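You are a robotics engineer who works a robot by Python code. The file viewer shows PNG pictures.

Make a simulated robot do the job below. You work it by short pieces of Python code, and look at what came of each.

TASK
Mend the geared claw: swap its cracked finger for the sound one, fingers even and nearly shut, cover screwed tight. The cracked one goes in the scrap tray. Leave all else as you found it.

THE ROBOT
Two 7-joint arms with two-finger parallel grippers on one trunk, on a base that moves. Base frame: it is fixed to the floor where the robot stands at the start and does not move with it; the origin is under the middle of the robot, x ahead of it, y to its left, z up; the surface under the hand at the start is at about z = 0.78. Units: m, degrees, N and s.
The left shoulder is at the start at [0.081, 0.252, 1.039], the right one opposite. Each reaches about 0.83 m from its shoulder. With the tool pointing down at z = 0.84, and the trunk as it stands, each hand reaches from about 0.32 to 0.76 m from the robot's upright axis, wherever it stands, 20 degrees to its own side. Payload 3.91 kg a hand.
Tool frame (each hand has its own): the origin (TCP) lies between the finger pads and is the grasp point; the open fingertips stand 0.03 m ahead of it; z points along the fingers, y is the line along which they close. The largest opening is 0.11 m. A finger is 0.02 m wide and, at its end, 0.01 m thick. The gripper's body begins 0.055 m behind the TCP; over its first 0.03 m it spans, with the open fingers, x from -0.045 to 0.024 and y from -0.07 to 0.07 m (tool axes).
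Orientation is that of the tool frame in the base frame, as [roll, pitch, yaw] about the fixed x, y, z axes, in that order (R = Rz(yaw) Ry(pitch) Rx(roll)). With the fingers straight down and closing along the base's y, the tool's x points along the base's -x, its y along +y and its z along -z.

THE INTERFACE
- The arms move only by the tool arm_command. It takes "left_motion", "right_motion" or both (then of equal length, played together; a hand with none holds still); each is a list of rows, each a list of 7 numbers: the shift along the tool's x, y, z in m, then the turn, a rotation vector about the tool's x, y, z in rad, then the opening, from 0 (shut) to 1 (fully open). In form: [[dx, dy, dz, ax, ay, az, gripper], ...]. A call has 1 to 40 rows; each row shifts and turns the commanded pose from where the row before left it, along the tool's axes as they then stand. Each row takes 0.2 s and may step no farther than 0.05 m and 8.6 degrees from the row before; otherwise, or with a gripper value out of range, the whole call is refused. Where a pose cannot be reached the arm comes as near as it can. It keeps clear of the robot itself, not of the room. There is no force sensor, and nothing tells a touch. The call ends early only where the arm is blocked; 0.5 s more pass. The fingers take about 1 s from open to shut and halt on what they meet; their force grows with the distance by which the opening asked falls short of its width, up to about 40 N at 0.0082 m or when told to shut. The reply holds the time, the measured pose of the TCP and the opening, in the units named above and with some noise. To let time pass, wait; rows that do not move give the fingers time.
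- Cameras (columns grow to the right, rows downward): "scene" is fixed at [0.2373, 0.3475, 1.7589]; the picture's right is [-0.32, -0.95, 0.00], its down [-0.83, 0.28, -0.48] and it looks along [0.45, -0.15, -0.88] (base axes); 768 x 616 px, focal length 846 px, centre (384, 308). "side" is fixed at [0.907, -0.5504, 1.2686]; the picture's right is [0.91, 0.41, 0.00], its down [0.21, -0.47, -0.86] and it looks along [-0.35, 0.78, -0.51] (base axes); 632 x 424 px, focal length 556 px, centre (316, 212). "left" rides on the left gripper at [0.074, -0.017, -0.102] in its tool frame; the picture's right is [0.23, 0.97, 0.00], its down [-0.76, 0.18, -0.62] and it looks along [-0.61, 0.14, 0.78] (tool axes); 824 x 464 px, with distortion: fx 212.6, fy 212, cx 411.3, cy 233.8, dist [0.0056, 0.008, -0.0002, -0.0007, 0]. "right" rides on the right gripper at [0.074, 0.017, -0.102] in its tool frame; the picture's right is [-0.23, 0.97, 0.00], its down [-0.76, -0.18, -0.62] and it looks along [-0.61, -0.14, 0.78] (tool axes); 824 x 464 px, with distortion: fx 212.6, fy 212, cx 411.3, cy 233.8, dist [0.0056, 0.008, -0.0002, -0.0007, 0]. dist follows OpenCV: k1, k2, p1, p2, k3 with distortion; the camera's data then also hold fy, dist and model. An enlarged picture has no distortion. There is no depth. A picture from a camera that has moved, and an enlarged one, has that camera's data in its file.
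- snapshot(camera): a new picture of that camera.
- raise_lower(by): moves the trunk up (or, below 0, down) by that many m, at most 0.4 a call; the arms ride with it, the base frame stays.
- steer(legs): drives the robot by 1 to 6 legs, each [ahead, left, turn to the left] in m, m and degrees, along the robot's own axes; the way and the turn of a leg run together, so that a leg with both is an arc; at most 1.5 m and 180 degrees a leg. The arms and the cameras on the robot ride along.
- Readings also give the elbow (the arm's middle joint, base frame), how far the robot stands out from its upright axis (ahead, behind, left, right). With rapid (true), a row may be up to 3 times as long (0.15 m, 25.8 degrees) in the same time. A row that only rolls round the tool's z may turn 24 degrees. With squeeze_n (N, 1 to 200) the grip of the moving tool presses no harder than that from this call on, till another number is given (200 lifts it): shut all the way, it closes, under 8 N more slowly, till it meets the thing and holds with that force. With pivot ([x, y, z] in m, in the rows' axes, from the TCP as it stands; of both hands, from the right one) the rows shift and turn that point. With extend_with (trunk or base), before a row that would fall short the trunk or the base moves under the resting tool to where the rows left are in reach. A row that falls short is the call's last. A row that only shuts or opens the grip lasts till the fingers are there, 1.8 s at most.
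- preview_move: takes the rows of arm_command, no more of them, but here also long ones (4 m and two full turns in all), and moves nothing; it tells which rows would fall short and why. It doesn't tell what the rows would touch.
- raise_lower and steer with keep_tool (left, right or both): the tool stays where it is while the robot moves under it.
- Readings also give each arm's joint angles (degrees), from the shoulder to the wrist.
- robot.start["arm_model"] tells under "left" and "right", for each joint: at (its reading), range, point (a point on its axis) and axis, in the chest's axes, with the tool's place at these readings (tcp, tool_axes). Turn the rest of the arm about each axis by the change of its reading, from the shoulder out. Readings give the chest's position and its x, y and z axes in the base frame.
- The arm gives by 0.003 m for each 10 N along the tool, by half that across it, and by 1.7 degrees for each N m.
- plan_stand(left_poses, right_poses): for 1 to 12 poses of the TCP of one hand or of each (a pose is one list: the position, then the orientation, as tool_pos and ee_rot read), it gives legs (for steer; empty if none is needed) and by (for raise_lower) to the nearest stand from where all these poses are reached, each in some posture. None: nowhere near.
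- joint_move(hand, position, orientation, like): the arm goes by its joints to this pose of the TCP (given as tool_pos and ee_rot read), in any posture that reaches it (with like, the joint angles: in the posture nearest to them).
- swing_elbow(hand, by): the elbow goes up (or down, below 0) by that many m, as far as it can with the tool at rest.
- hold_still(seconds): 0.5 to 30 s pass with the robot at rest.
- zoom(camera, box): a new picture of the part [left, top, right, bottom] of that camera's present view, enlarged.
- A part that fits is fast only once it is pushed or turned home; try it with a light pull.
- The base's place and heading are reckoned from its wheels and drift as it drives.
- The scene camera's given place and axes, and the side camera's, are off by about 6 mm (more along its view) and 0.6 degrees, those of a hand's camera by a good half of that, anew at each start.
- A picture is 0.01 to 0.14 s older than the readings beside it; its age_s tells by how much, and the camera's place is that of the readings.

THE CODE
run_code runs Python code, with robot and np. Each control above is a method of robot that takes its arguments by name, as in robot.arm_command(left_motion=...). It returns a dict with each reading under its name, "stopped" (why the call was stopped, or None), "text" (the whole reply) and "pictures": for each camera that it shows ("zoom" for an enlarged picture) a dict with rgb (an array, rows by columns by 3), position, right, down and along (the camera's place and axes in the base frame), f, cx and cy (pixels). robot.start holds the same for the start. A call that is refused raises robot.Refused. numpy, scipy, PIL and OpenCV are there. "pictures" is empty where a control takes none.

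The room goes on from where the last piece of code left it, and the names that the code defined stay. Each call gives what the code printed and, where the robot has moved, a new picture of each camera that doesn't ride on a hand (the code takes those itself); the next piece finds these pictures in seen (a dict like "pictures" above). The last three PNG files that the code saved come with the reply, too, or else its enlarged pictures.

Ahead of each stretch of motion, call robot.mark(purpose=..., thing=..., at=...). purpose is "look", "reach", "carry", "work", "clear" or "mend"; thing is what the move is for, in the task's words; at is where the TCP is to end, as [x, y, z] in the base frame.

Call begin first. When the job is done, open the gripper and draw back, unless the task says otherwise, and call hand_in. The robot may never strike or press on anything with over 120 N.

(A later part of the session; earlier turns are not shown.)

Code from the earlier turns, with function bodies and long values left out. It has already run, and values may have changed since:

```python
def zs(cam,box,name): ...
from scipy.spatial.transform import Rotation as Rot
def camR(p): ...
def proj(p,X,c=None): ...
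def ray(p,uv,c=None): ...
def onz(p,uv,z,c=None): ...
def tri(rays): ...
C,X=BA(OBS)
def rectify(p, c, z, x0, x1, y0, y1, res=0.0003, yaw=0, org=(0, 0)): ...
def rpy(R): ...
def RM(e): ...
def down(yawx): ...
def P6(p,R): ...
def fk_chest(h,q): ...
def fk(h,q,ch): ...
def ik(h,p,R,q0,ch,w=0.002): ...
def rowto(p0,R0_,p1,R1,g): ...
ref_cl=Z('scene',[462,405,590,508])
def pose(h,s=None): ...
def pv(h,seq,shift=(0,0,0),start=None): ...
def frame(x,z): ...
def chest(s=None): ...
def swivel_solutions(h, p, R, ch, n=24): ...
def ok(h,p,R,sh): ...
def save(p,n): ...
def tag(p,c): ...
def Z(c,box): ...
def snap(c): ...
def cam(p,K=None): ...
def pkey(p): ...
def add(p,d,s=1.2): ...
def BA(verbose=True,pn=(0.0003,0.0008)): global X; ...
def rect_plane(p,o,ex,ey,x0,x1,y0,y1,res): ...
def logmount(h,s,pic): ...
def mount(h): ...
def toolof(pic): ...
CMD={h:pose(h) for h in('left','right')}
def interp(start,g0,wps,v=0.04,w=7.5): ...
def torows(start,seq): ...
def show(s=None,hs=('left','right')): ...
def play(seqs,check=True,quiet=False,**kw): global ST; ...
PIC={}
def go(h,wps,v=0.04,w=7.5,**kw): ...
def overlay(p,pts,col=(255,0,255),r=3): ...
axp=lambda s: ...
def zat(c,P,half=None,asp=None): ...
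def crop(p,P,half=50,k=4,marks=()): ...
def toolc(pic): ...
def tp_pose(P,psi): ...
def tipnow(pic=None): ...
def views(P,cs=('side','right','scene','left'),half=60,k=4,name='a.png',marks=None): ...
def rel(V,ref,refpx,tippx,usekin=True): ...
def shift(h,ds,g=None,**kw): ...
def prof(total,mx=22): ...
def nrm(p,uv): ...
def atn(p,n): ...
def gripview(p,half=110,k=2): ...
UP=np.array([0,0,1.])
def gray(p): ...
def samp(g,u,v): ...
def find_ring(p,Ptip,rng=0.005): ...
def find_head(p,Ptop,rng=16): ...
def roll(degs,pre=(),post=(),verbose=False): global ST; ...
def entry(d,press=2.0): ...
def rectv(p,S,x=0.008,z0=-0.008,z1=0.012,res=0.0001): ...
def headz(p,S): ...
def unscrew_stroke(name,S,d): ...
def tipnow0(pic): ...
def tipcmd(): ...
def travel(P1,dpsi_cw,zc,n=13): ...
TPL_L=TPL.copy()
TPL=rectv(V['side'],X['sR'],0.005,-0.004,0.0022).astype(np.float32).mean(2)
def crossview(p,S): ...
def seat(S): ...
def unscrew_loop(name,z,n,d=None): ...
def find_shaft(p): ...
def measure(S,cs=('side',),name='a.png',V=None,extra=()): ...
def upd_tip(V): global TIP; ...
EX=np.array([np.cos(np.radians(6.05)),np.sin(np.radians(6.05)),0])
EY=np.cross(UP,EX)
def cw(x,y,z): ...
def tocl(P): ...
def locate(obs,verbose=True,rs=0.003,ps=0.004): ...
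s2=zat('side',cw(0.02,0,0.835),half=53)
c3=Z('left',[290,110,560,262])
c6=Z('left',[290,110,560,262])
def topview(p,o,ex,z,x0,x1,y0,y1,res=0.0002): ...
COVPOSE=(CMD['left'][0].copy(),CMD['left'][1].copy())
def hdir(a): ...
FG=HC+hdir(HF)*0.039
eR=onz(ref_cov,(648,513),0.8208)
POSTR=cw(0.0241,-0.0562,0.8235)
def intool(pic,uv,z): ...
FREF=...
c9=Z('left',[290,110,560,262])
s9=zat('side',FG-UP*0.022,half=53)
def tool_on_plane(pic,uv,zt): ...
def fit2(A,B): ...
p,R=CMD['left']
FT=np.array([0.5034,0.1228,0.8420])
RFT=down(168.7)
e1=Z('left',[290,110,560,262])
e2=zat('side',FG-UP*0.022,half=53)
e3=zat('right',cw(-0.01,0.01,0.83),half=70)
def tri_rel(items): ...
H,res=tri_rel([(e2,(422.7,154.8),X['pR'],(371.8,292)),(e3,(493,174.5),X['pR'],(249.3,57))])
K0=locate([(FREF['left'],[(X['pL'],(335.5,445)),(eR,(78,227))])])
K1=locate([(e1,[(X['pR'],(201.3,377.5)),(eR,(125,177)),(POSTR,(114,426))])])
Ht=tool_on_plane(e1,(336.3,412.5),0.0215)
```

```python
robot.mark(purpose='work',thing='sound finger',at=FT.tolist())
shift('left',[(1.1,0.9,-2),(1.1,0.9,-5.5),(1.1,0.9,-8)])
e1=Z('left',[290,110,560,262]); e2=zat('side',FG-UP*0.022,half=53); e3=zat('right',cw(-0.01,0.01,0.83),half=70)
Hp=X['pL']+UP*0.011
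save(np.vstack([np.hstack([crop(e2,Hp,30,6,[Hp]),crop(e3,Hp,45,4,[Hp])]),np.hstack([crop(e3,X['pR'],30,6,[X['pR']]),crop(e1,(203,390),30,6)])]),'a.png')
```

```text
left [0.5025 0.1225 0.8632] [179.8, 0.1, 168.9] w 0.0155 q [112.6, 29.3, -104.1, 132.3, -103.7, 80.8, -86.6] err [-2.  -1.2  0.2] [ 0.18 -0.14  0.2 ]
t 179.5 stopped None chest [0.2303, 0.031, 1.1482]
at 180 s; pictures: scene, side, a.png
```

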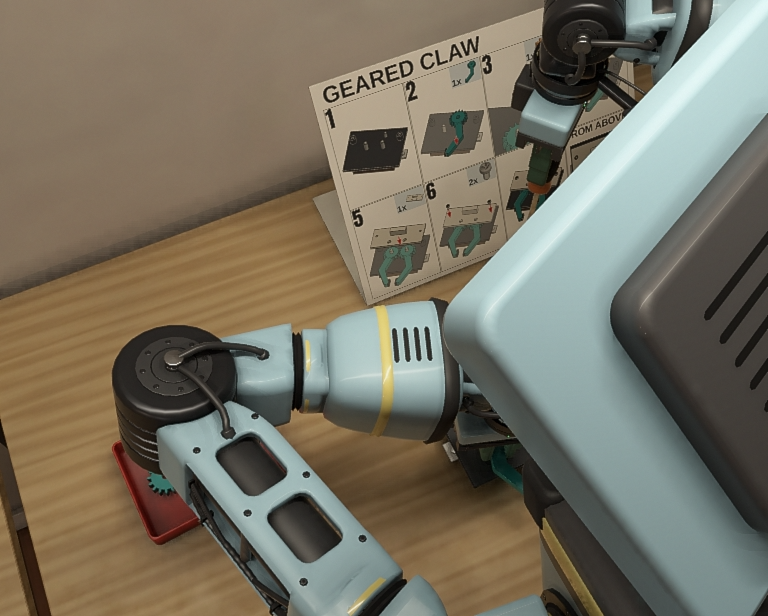

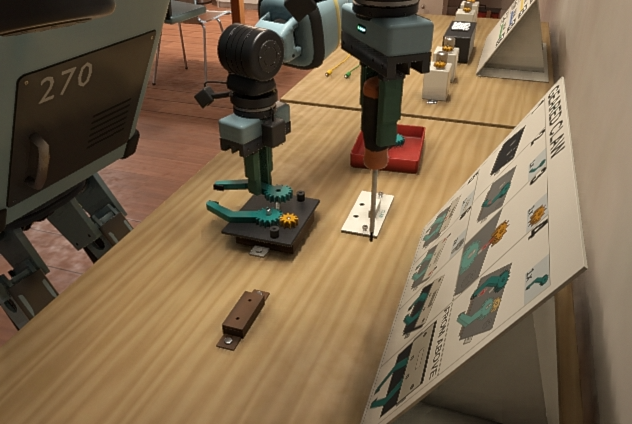

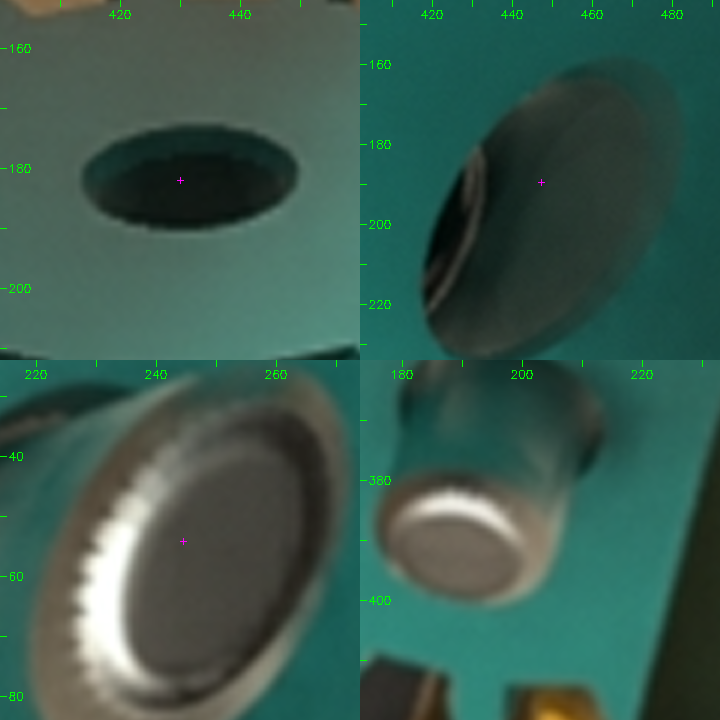

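```python
H,res=tri_rel([(e2,(431.6,181.5),X['pR'],(371.8,292)),(e3,(450,196),X['pR'],(248.6,57.5))]); dd=(H-X['pL'])*1000; print(dd,res)
cx,cy=-dd[0],-dd[1]
shift('left',[(cx,cy,-1.5),(cx,cy,-4),(cx,cy,-7),(cx,cy,-10),(cx,cy,-12),(cx,cy,-14)])
e2=zat('side',FG-UP*0.022,half=53); e3=zat('right',cw(-0.01,0.01,0.82),half=70)
save(e2,'a.png'); save(e3,'b.png')
```

```text
[ 0.4567  0.1897 11.0761] [7.763925913978867e-05, 7.763925913966371e-05]
left [0.5034 0.123  0.8499] [179.8, 0.0, 168.9] w 0.0155 q [111.0, 29.0, -105.4, 131.3, -105.9, 80.0, -86.8] err [-0.6 -0.5  0.9] [ 0.2  -0.04  0.2 ]
t 181.1 stopped None chest [0.23, 0.031, 1.1482]
at 181 s; pictures: scene, side, a.png, b.png
```

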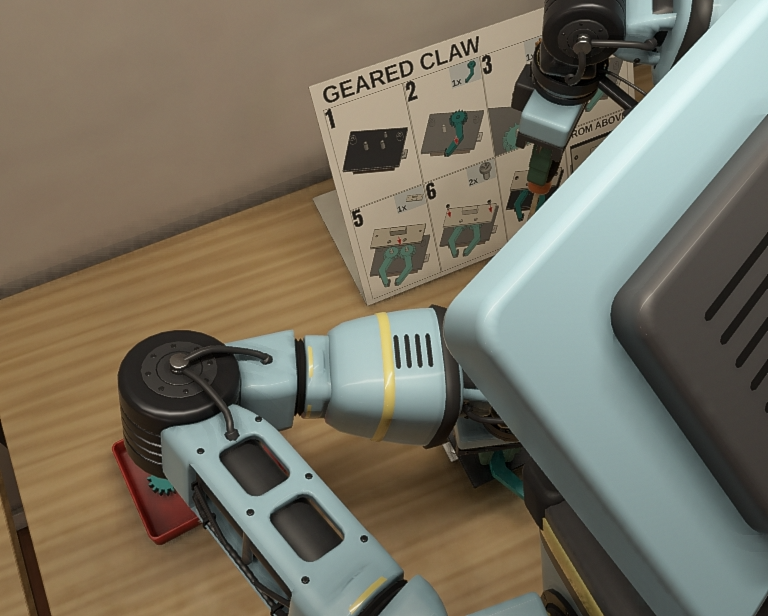

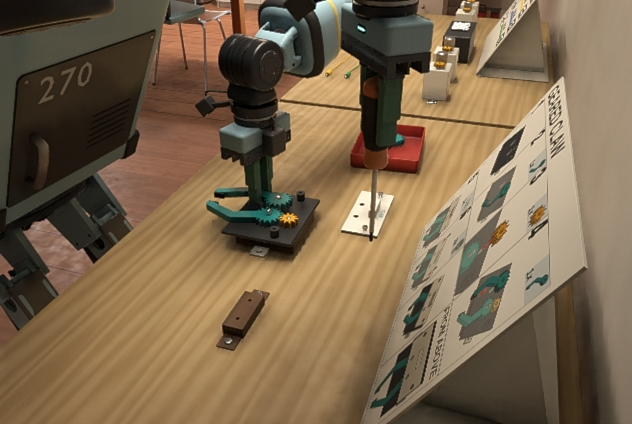

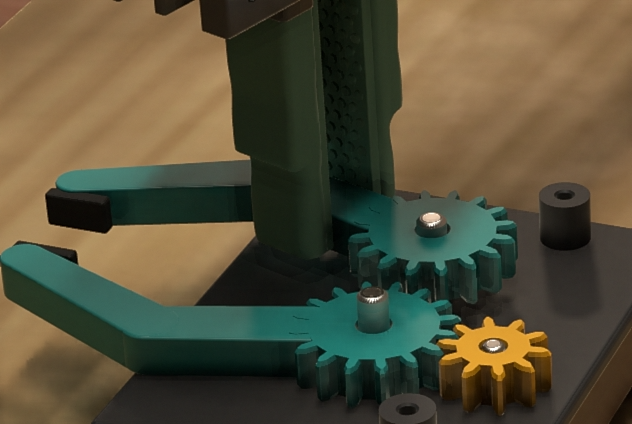

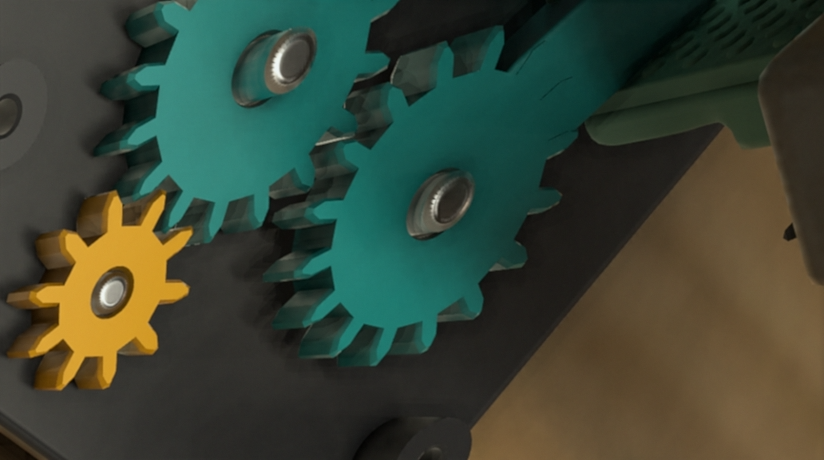

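```python
shift('left',[(0,0,-2.5),(0,0,-5),(0,0,-6.8),(0,0,-8.0)])
e1=Z('left',[290,110,560,262]); e2=zat('side',FG-UP*0.022,half=53); e3=zat('right',cw(-0.01,0.01,0.82),half=70)
save(np.vstack([FREF['side']['rgb'],e2['rgb']]),'a.png'); save(np.vstack([FREF['right']['rgb'],e3['rgb']]),'b.png')
```

```text
left [0.5037 0.1227 0.8428] [179.8, 0.0, 168.9] w 0.0155 q [110.4, 28.9, -106.0, 131.0, -106.9, 79.7, -86.8] err [-0.3 -0.8  1.8] [ 0.2  -0.04  0.2 ]
t 181.9 stopped None chest [0.2301, 0.031, 1.1483]
at 182 s; pictures: scene, side, a.png, b.png
```

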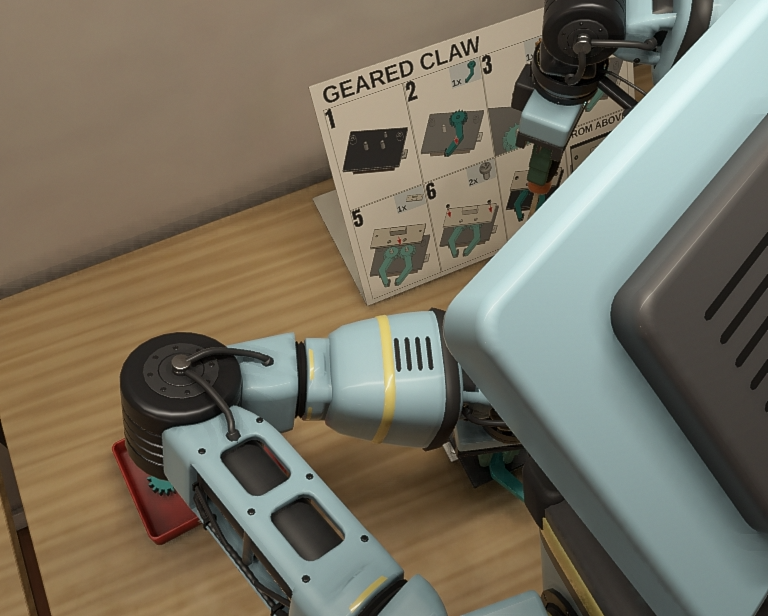

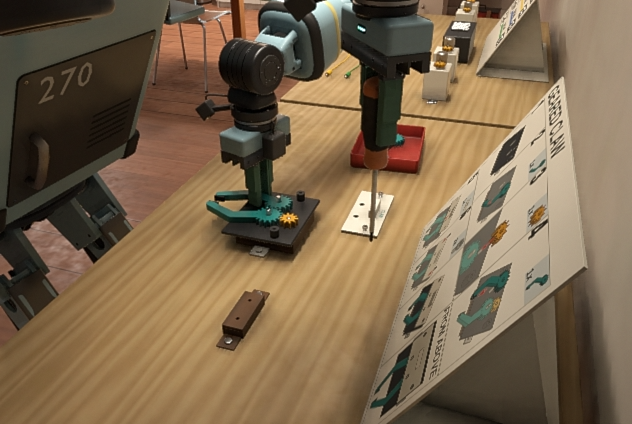

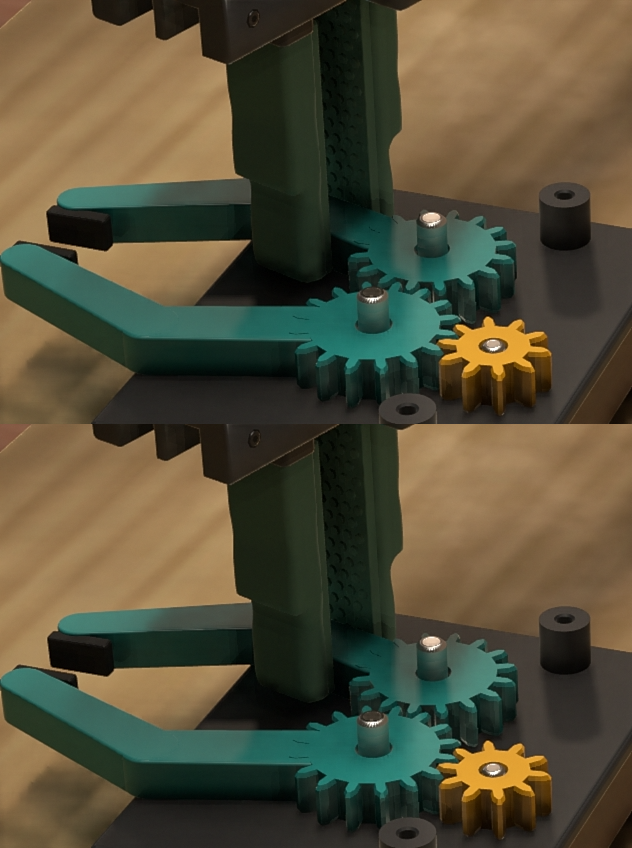

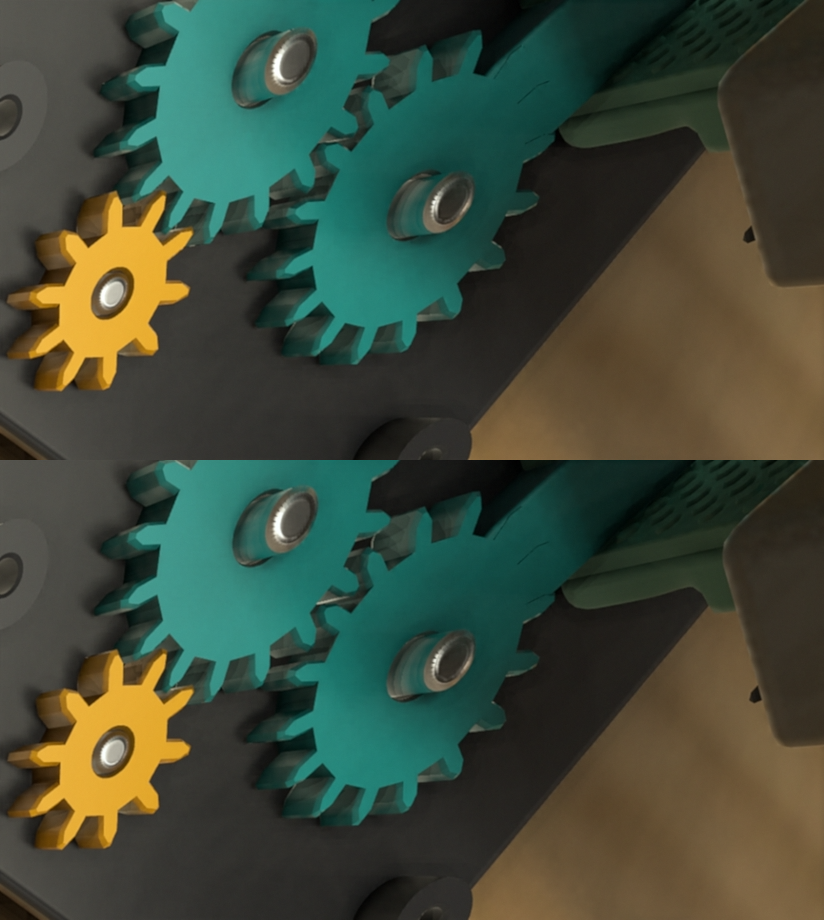

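```python
p,R=CMD['left']
robot.mark(purpose='reach',thing='cover',at=COVPOSE[0].tolist())
CPn=np.array([0.6686,0.2061,0.8163]); RK=down(186.0)
seq=[(p,R,0.28)]+interp(CMD['left'],0.28,[(p+UP*0.028,R,0.28,0.014),(p+[0.02,0.01,0.05],down(172),0.33,0.03),(CPn+[-0.015,-0.008,0.065],RK,0.5),(CPn+UP*0.028,RK,0.5,0.02)])
play({'left':seq})
g1=Z('left',[290,110,560,262]); save(g1,'a.png')
g2=zat('side',cw(-0.045,0,0.82),half=60); g3=zat('scene',cw(-0.04,0.02,0.82)); save(g2,'b.png')
a=topview(ref_cl,X['pL'],EX,0.8212,-0.12,0.03,-0.045,0.045); b=topview(g3,X['pL'],EX,0.8212,-0.12,0.03,-0.045,0.045); save(np.hstack([a,b]),'c.png')
```

```text
left [0.6669 0.2066 0.8459] [-179.9, 0.2, -174.0] w 0.0552 q [112.3, 38.5, -102.7, 104.6, -97.4, 76.1, -106.8] err [-1.7  0.5  1.6] [-0.08 -0.21 -0.  ]
t 185.0 stopped None chest [0.2297, 0.0333, 1.1479]
at 185 s; pictures: scene, side, a.png, b.png, c.png
```

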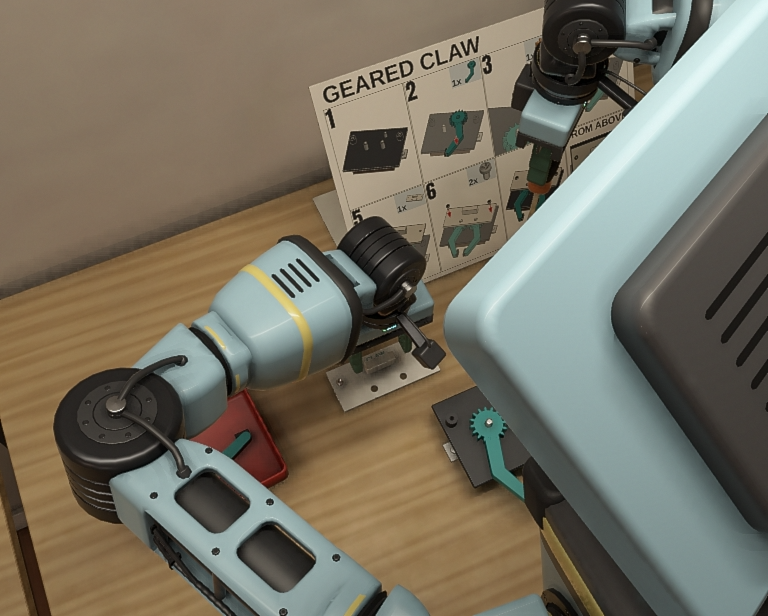

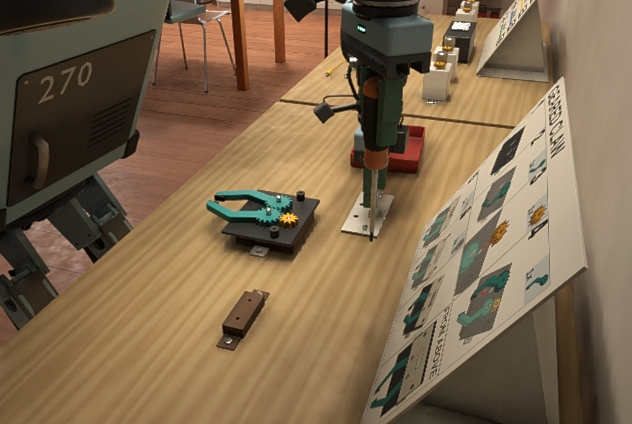

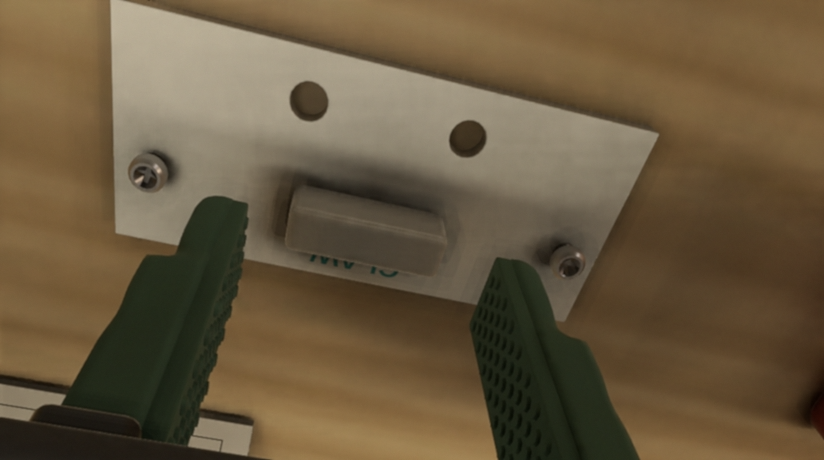

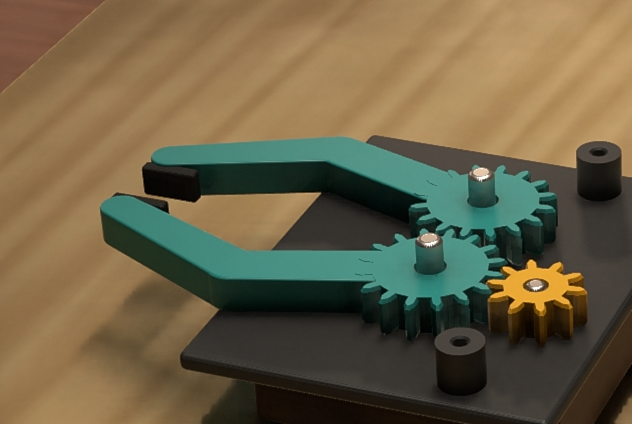

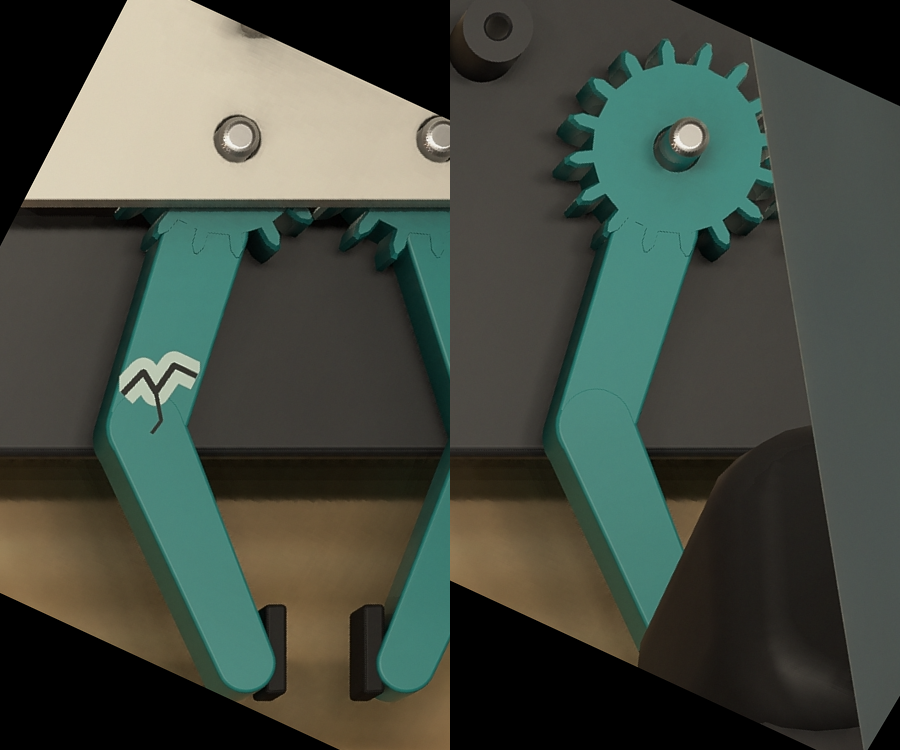

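```python
A=np.array([tool_on_plane(c6,q,0.0311) for q in [(299,135.5),(485.5,177.5),(709,173),(76,283),(592,378)]])
zt=0.0311+0.0295
for it in range(3):
    B=np.array([tool_on_plane(g1,q,zt) for q in [(309,101),(468,138.5),(658,133),(116,233),(565,321)]])
    t,th,sc=fit2(A,B); zt=(zt+0.1023)/sc-0.1023
print(A*1000,t*1000,np.degrees(th),sc,zt)
p,R=CMD['left']; R2=R@Rot.from_rotvec([0,0,th]).as_matrix(); p2=p+R@np.array([t[0],t[1],zt-0.0311])
assert abs(zt-0.0606)<0.003 and np.linalg.norm(t)<0.005
seq=interp(CMD['left'],0.5,[(p2+UP*0.013,R2,0.48,0.012),(p2,R2,0.46,0.008)])
play({'left':seq+[(p2,R2,0.0)]*2})
g4=Z('left',[290,110,560,262])
CMD['left']=toolof(PIC['left']); p,R=CMD['left']
KT=np.array([0.5668,0.0995,0.8622])
robot.mark(purpose='carry',thing='cover',at=KT.tolist())
go('left',[(p+UP*0.012,R,0,0.007),(p+[-0.003,-0.003,0.055],R,0,0.025),(KT+[0.04,0.04,0.028],RK,0,0.03),(KT+[0.004,0.004,0.024],RK,0,0.025),(KT+UP*0.016,RK,0,0.008)])
g5=Z('left',[290,110,560,262]); g6=zat('side',cw(0.02,0,0.835),half=53); g7=zat('right',cw(0.02,0,0.84),half=90)
save(np.vstack([g4['rgb'],g5['rgb']]),'a.png'); save(g6,'b.png'); save(g7,'c.png')
```

```text
[[ 25.4804 -20.2733  31.1   ]
 [ 25.7696  19.7964  31.1   ]
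 [ 37.4803  65.628   31.1   ]
 [-20.8696 -66.3491  31.1   ]
 [-19.9447  65.9906  31.1   ]] [-1.5545  0.3315] -0.1017291887957895 1.0000000036184709 0.06053033627588836
left [0.6696 0.2069 0.8165] [179.9, -0.1, -174.0] w 0.039 q [109.4, 37.4, -103.7, 101.9, -99.7, 73.7, -107.6] err [-0.5  0.3  1.6] [ 0.09  0.11 -0.1 ]
t 187.4 stopped None chest [0.2297, 0.0333, 1.1479]
left [0.5661 0.0984 0.8788] [-179.9, 0.2, -174.0] w 0.039 q [113.7, 25.9, -100.3, 119.3, -98.1, 81.2, -79.8] err [-0.7 -1.1  0.6] [-0.08 -0.21 -0.  ]
t 189.9 stopped None chest [0.2287, 0.0312, 1.1487]
at 190 s; pictures: scene, side, a.png, b.png, c.png
```

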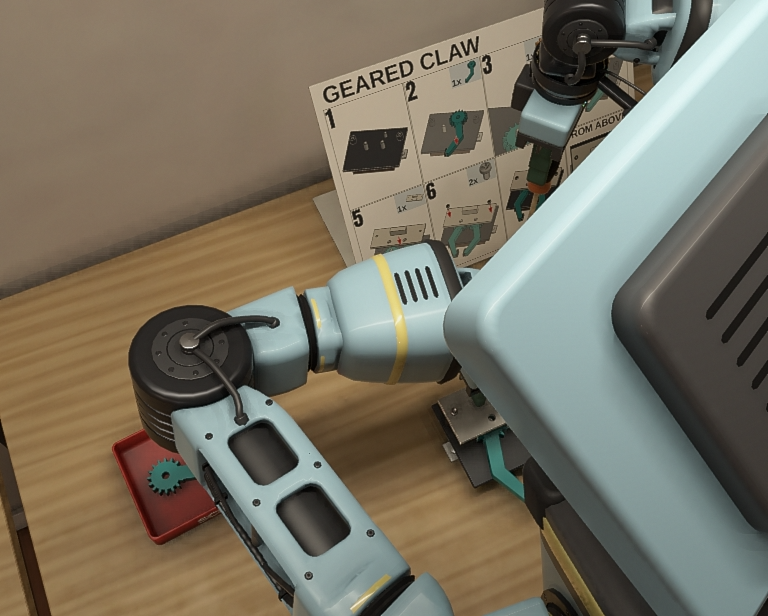

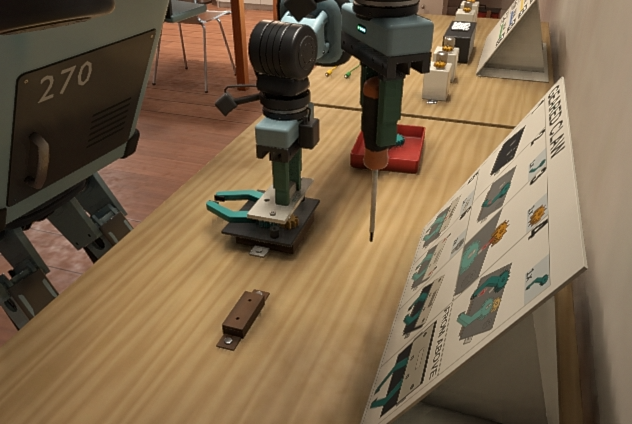

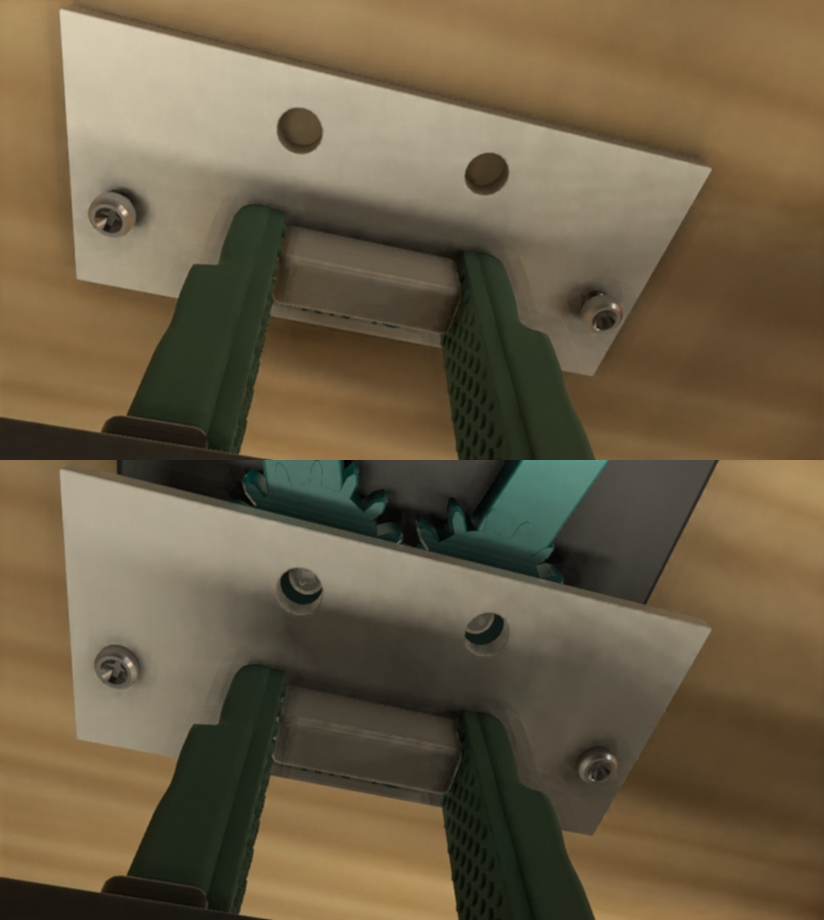

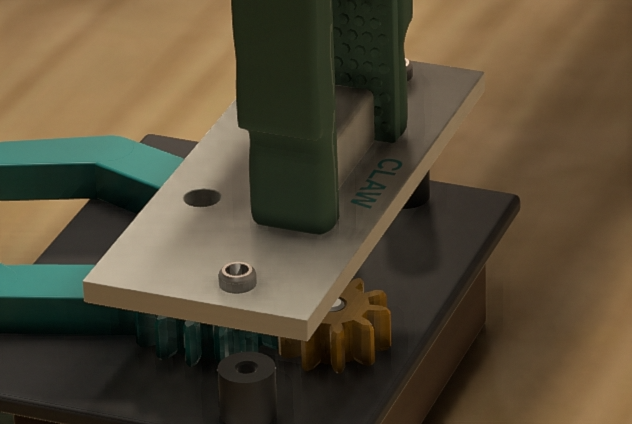

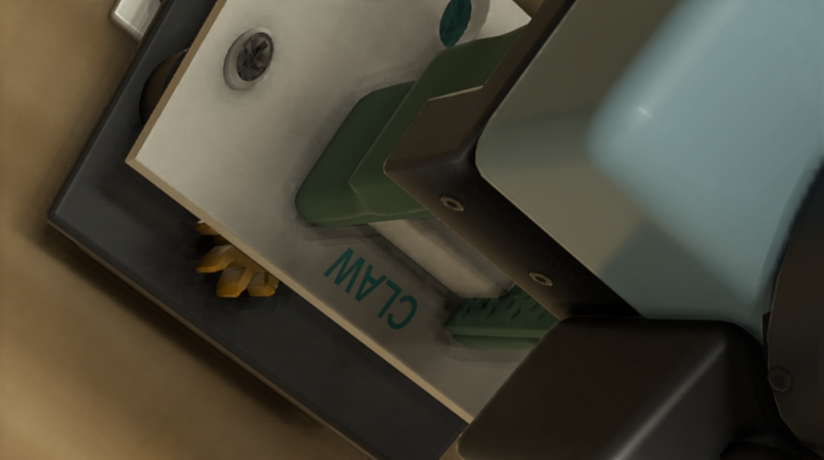

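```python
g8=Z('left',[350,125,488,202])
hR_=proj(g8,onz(g5,(300,130.5),0.845)); hL_=proj(g8,onz(g5,(487,173.5),0.845))
save(np.vstack([np.hstack([crop(g8,hR_,60,4),crop(g8,hL_,60,4)]),np.hstack([crop(g6,(84,282),20,8),crop(g6,(307,320),20,8),crop(g6,(484,72),20,8)])]),'a.png')
print(hR_,hL_)
```

```text
[226.7184 168.9316] [595.6298 253.7614]
at 190 s; pictures: a.png
```

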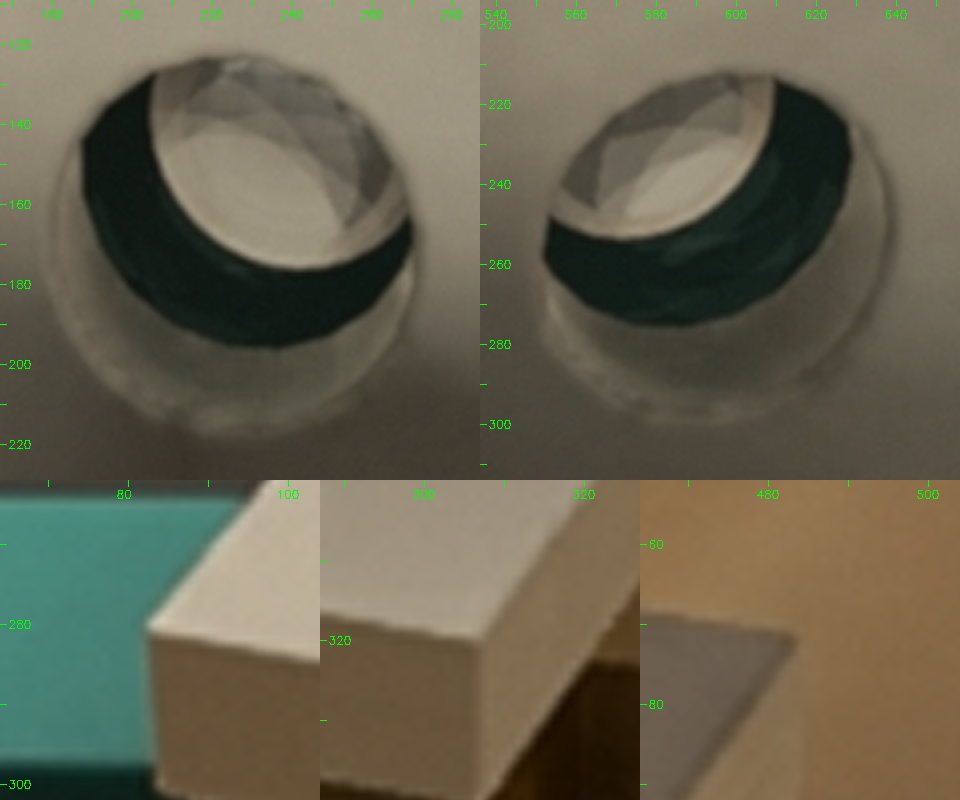

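```python
Hh=np.array([tool_on_plane(g8,q,0.0311) for q in[(225,170),(595.5,255)]])
for dz in(0.0145,0.0158,0.017):
    Pp=np.array([tool_on_plane(g8,q,0.0311+dz) for q in[(241.5,138),(573,217.5)]]); t,th,sc=fit2(Hh,Pp); print(dz,(Pp-Hh).mean(0)*1000,np.degrees(th),sc)
# side: corners against where they lay
ref=dict(cNR=(94,343),cFR=(316,386),cFL=(492,129))
for dz in(0.0155,0.0165,0.0175):
    print(dz,[((onz(g6,q,0.8293+dz)-onz(s2,ref[k],0.8293))*1000).round(1)[:2] for k,q in dict(cNR=(82.3,280.3),cFR=(307.3,320),cFL=(484,71.3)).items()])
```

```text
0.0145 [-1.149   0.3288 14.5   ] 0.34462648259892625 0.9766578593222022
0.0158 [-1.559   0.4735 15.8   ] 0.3446264825989346 0.9852732389405374
0.017 [-1.9375  0.607  17.    ] 0.34462648259892814 0.9932258970497702
0.0155 [array([-3.7,  2.7]), array([-3.7,  3.7]), array([-3.7,  2.9])]
0.0165 [array([-2.8,  1.3]), array([-3. ,  2.3]), array([-2.9,  1.2])]
0.0175 [array([-1.9, -0.1]), array([-2.2,  1. ]), array([-2.1, -0.5])]
at 190 s; pictures: none, as the robot has not moved
```

```python
v=EX*2.0+EY*0.4
robot.mark(purpose='work',thing='cover',at=KT.tolist())
shift('left',[(v[0],v[1],-2.5),(v[0],v[1],-6.5),(v[0],v[1],-9.5)])
g8=Z('left',[350,125,488,202]); g6=zat('side',cw(0.02,0,0.835),half=53)
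save(np.vstack([np.hstack([crop(g8,hR_,60,4),crop(g8,hL_,60,4)]),np.hstack([crop(g6,(92,314),20,8),crop(g6,(315,355),20,8),crop(g6,(492,103),20,8)])]),'a.png')
```

```text
left [0.5693 0.0985 0.8674] [-179.9, 0.1, -174.0] w 0.039 q [112.5, 25.7, -101.0, 118.2, -99.3, 80.4, -80.6] err [ 0.6 -1.6 -1.3] [-0.09 -0.11 -0.  ]
t 191.0 stopped None chest [0.2284, 0.0312, 1.1487]
at 191 s; pictures: scene, side, a.png
```

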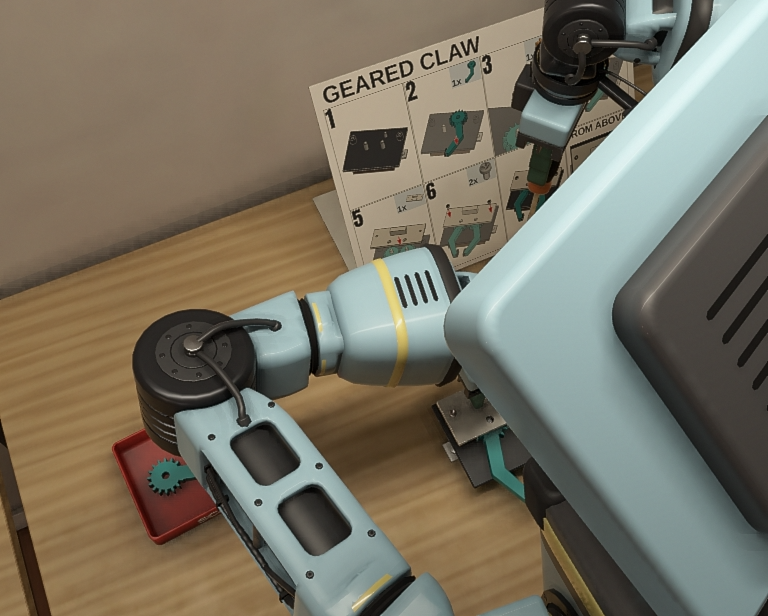

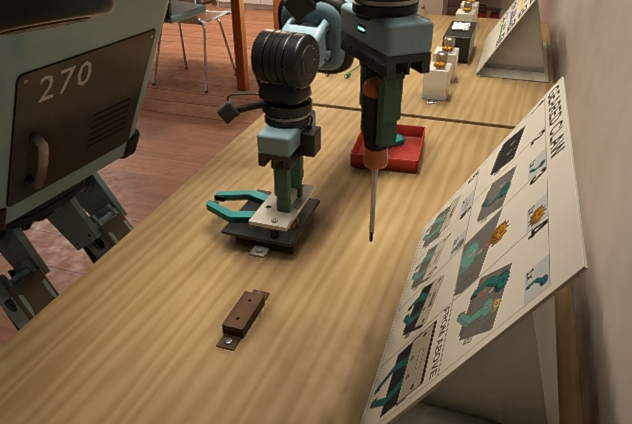

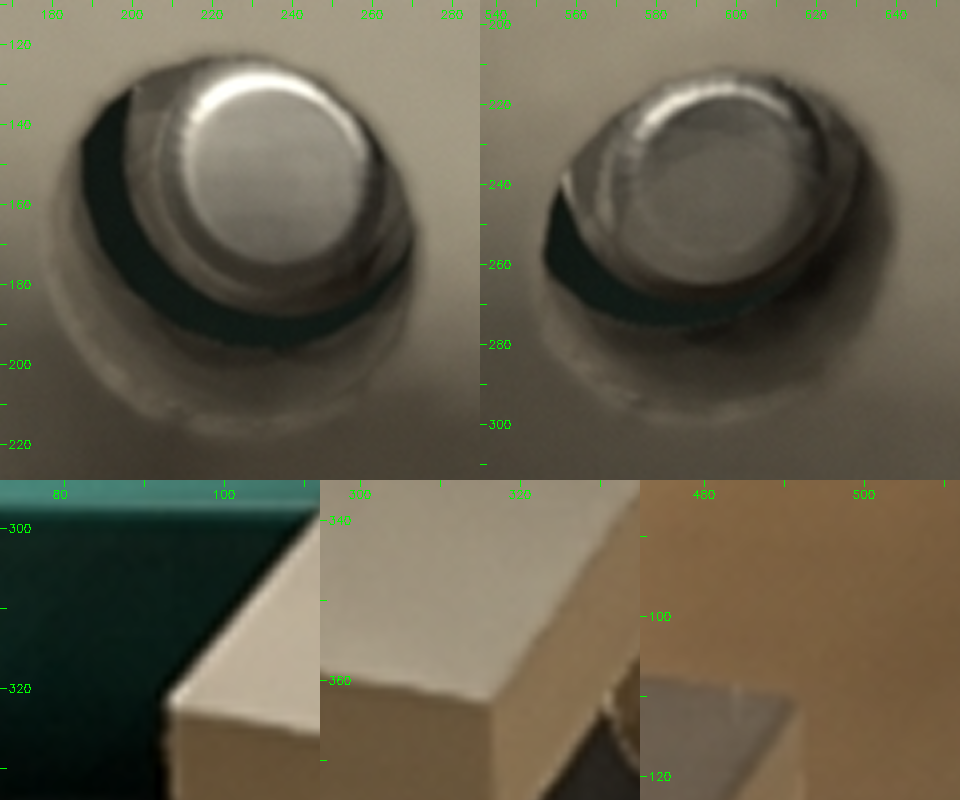

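```python
for dz in(0.004,0.005,0.006):
    Pp=np.array([tool_on_plane(g8,q,0.0311+dz) for q in[(236,151.5),(595,241)]]); t,th,sc=fit2(Hh,Pp); print(dz,(Pp-Hh).mean(0)*1000,np.degrees(th),sc)
for dz in(0.006,0.007):
    print(dz,[((onz(g6,q,0.8293+dz)-onz(s2,ref[k],0.8293))*1000).round(1)[:2] for k,q in dict(cNR=(92.7,321.7),cFR=(316.6,363),cFL=(492,111)).items()])
Pp=np.array([tool_on_plane(g8,q,0.0311+0.0045) for q in[(236,151.5),(595,241)]]); t,th,sc=fit2(Hh,Pp)
p,R=CMD['left']; o=(Pp-Hh).mean(0); v=R@np.array([o[0],o[1],0])*0.8; R2=R@Rot.from_rotvec([0,0,th*0.5]).as_matrix()
play({'left':[(p+v-UP*z*1e-3,R2,0) for z in(0.5,2.2,4,5.6,7.0)]})
g8=Z('left',[290,110,560,262]); g6=zat('side',cw(0.02,0,0.835),half=53)
save(np.vstack([c3['rgb'],g8['rgb']]),'a.png'); save(np.vstack([s2['rgb'],g6['rgb']]),'b.png')
```

```text
0.004 [0.495 0.655 4.   ] 0.9549692647704017 0.9952525693794637
0.005 [0.1672 0.7768 5.    ] 0.9549692647704103 1.002523430376188
0.006 [-0.1606  0.8986  6.    ] 0.9549692647704093 1.0097942913729125
0.006 [array([-0. ,  0.2]), array([-0.1,  0.9]), array([ 0.3, -0.7])]
0.007 [array([ 0.8, -1.1]), array([ 0.6, -0.5]), array([ 1.1, -2.4])]
left [0.5685 0.1002 0.8616] [180.0, 0.1, -174.5] w 0.039 q [113.3, 25.6, -102.3, 118.2, -99.4, 79.4, -80.7] err [ 0.1 -0.5 -0.1] [ 0.01 -0.1  -0.02]
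t 192.4 stopped None chest [0.2295, 0.0316, 1.1461]
at 192 s; pictures: scene, side, a.png, b.png
```

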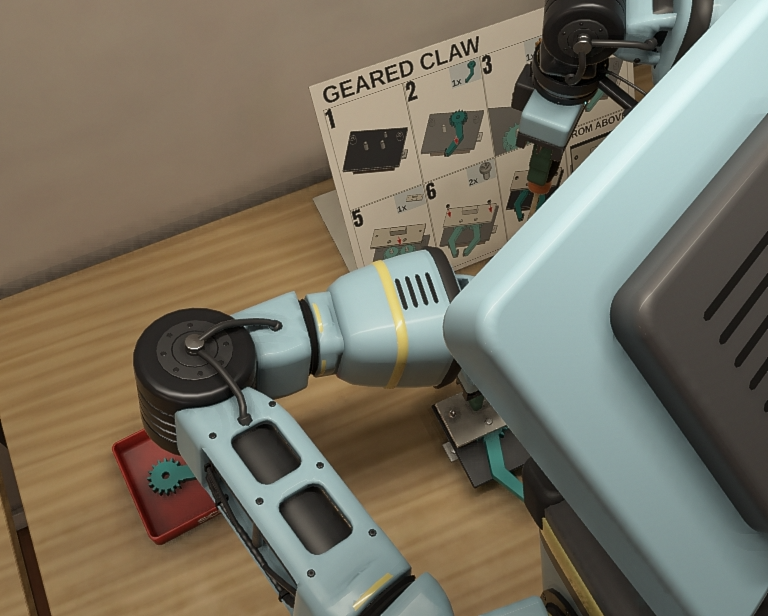

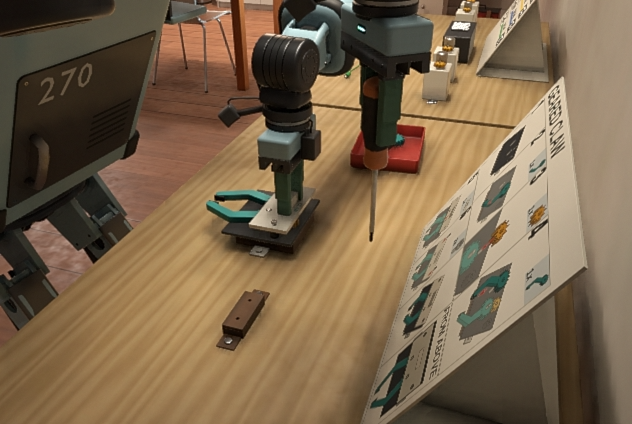

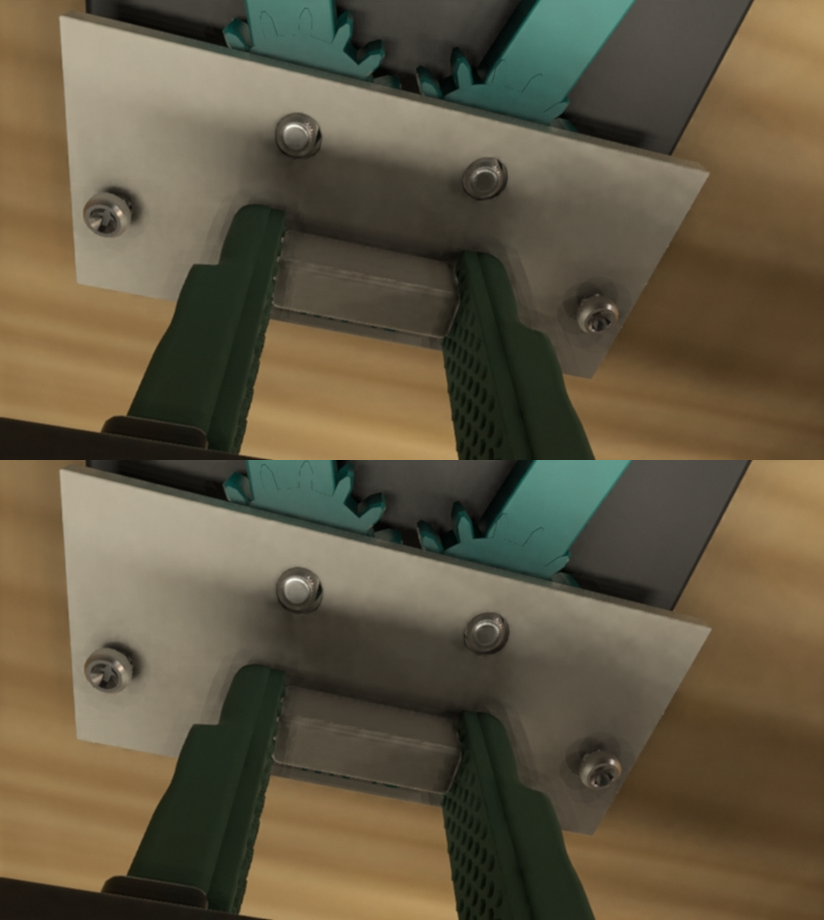

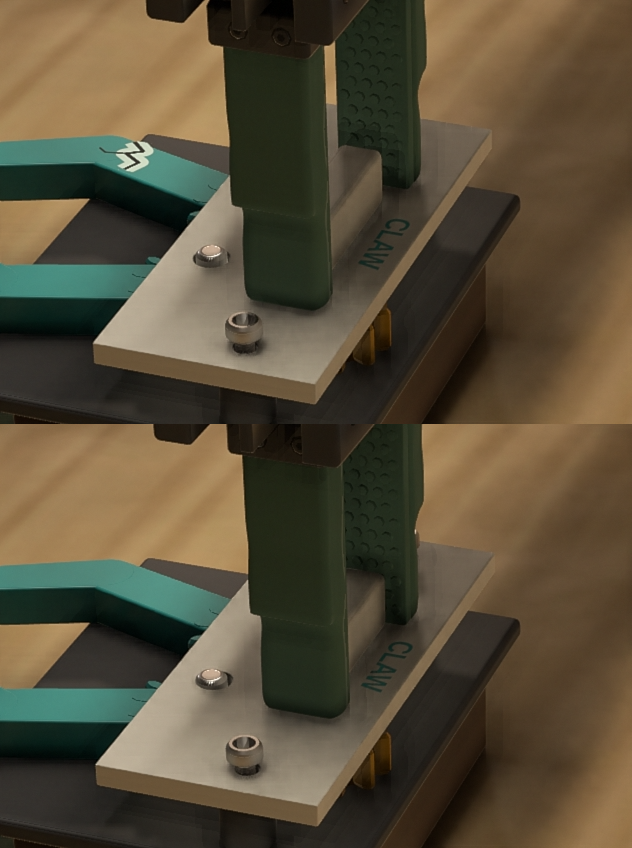

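```python
p,R=CMD['left']; p2=p+np.array([-0.0005,-0.0003,0.0003])
play({'left':[(p2,R,0),(p2,R,0)]},quiet=True)
g6=zat('side',cw(0.02,0,0.835),half=53); g8=Z('left',[350,125,488,202])
save(np.vstack([np.hstack([crop(g8,hR_,60,4),crop(g8,hL_,60,4)]),np.hstack([np.vstack([crop(s,q,20,4) for s in(s2,g6)]) for q in[(94,343),(316,386),(492,129),(244,330),(211,253),(84,343)]])]),'a.png')
```

```text
at 193 s; pictures: scene, side, a.png
```

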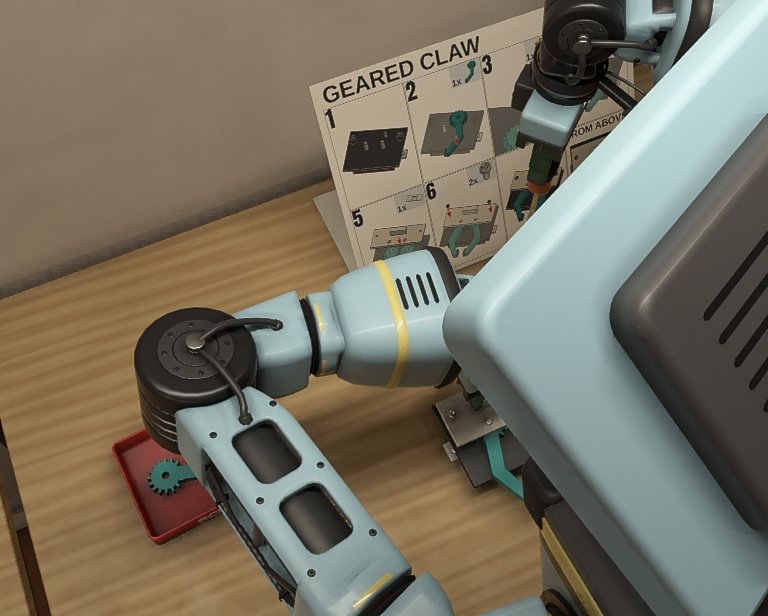

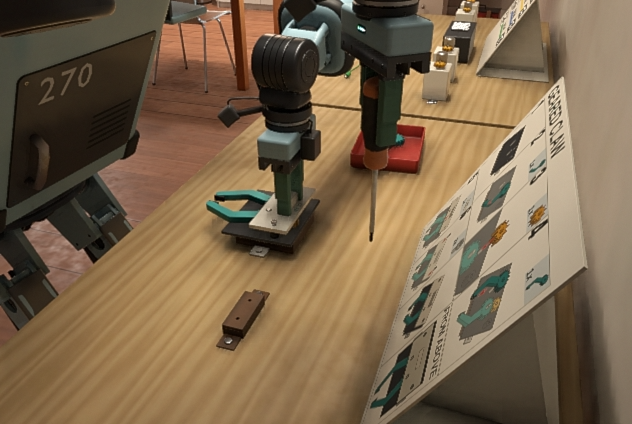

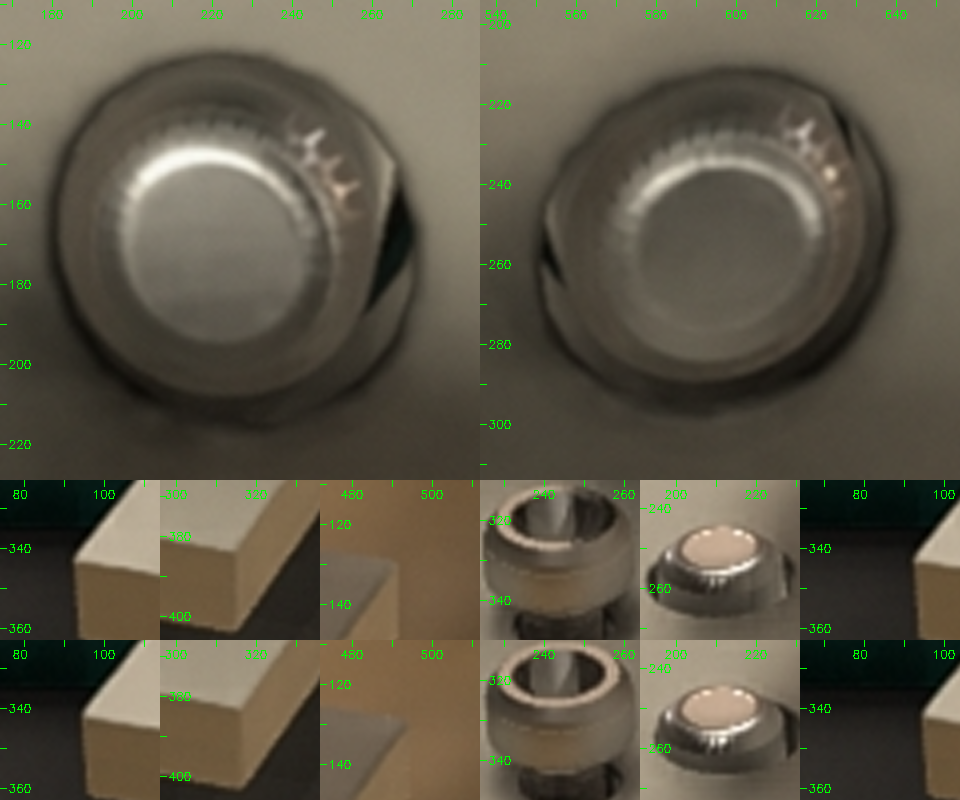

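```python
p,R=CMD['left']; WP=np.array([0.57,0.32,0.98]); WR=frame([0,0,1],hdir(-65))
robot.mark(purpose='clear',thing='cover',at=WP.tolist())
play({'left':[(p,R,0.48)]+interp(CMD['left'],0.48,[(p+UP*0.025,R,0.48,0.014),(p+[0,0.005,0.10],R,0.6)])},quiet=True)
k1=zat('left',cw(0.015,0,0.83),half=100); k0=PIC['left']; k2=Z('left',[330,0,500,96])
ST=robot.joint_move(hand='left',position=WP.tolist(),orientation=rpy(WR).tolist(),like=[-9,116,-14,124,-125,-57,12])
CMD['left']=(WP,WR); PIC['left']=snap('left'); PIC['right']=snap('right'); show()
kS=zat('scene',X['sL']+UP*0.004); kR=zat('side',X['sR']+UP*0.004); kL=zat('side',X['sL']+UP*0.004)
print(headz(kR,X['sR'])); TPL_R=TPL.copy(); TPL=TPL_L; print(headz(kL,X['sL']))
save(k1,'a.png')
save(np.hstack([crop(kS,X['sL']+UP*0.004,40,4,[X['sL']+UP*0.004]),crop(kL,X['sL']+UP*0.004,40,4,[X['sL']+UP*0.004]),crop(kR,X['sR']+UP*0.004,40,4,[X['sR']+UP*0.004])]),'b.png')
```

```text
solution.py:74: UserWarning: Gimbal lock detected. Setting third angle to zero since it is not possible to uniquely determine all angles.
left [0.5703 0.3198 0.9794] [80.1, -89.9, 34.9] w 0.066 q [-5.9, 115.1, -17.1, 123.6, -127.5, -57.4, 15.1] err [ 0.3 -0.2 -0.6] [-0.06  0.08 -0.  ]
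right [ 0.735  -0.004   1.0475] [-179.8, 0.0, -134.7] w 0.0289 q [131.5, 12.9, -94.6, 76.2, -76.0, 92.3, -162.2] err [-0.3  0.7  3.5] [-0.14 -0.14  0.3 ]
t 200.4 stopped None chest [0.229, 0.0313, 1.1458]
(0.004, 0.0, 0.894808292388916)
(0.004, 0.0001, 0.7419004440307617)
at 200 s; pictures: scene, side, a.png, b.png
```

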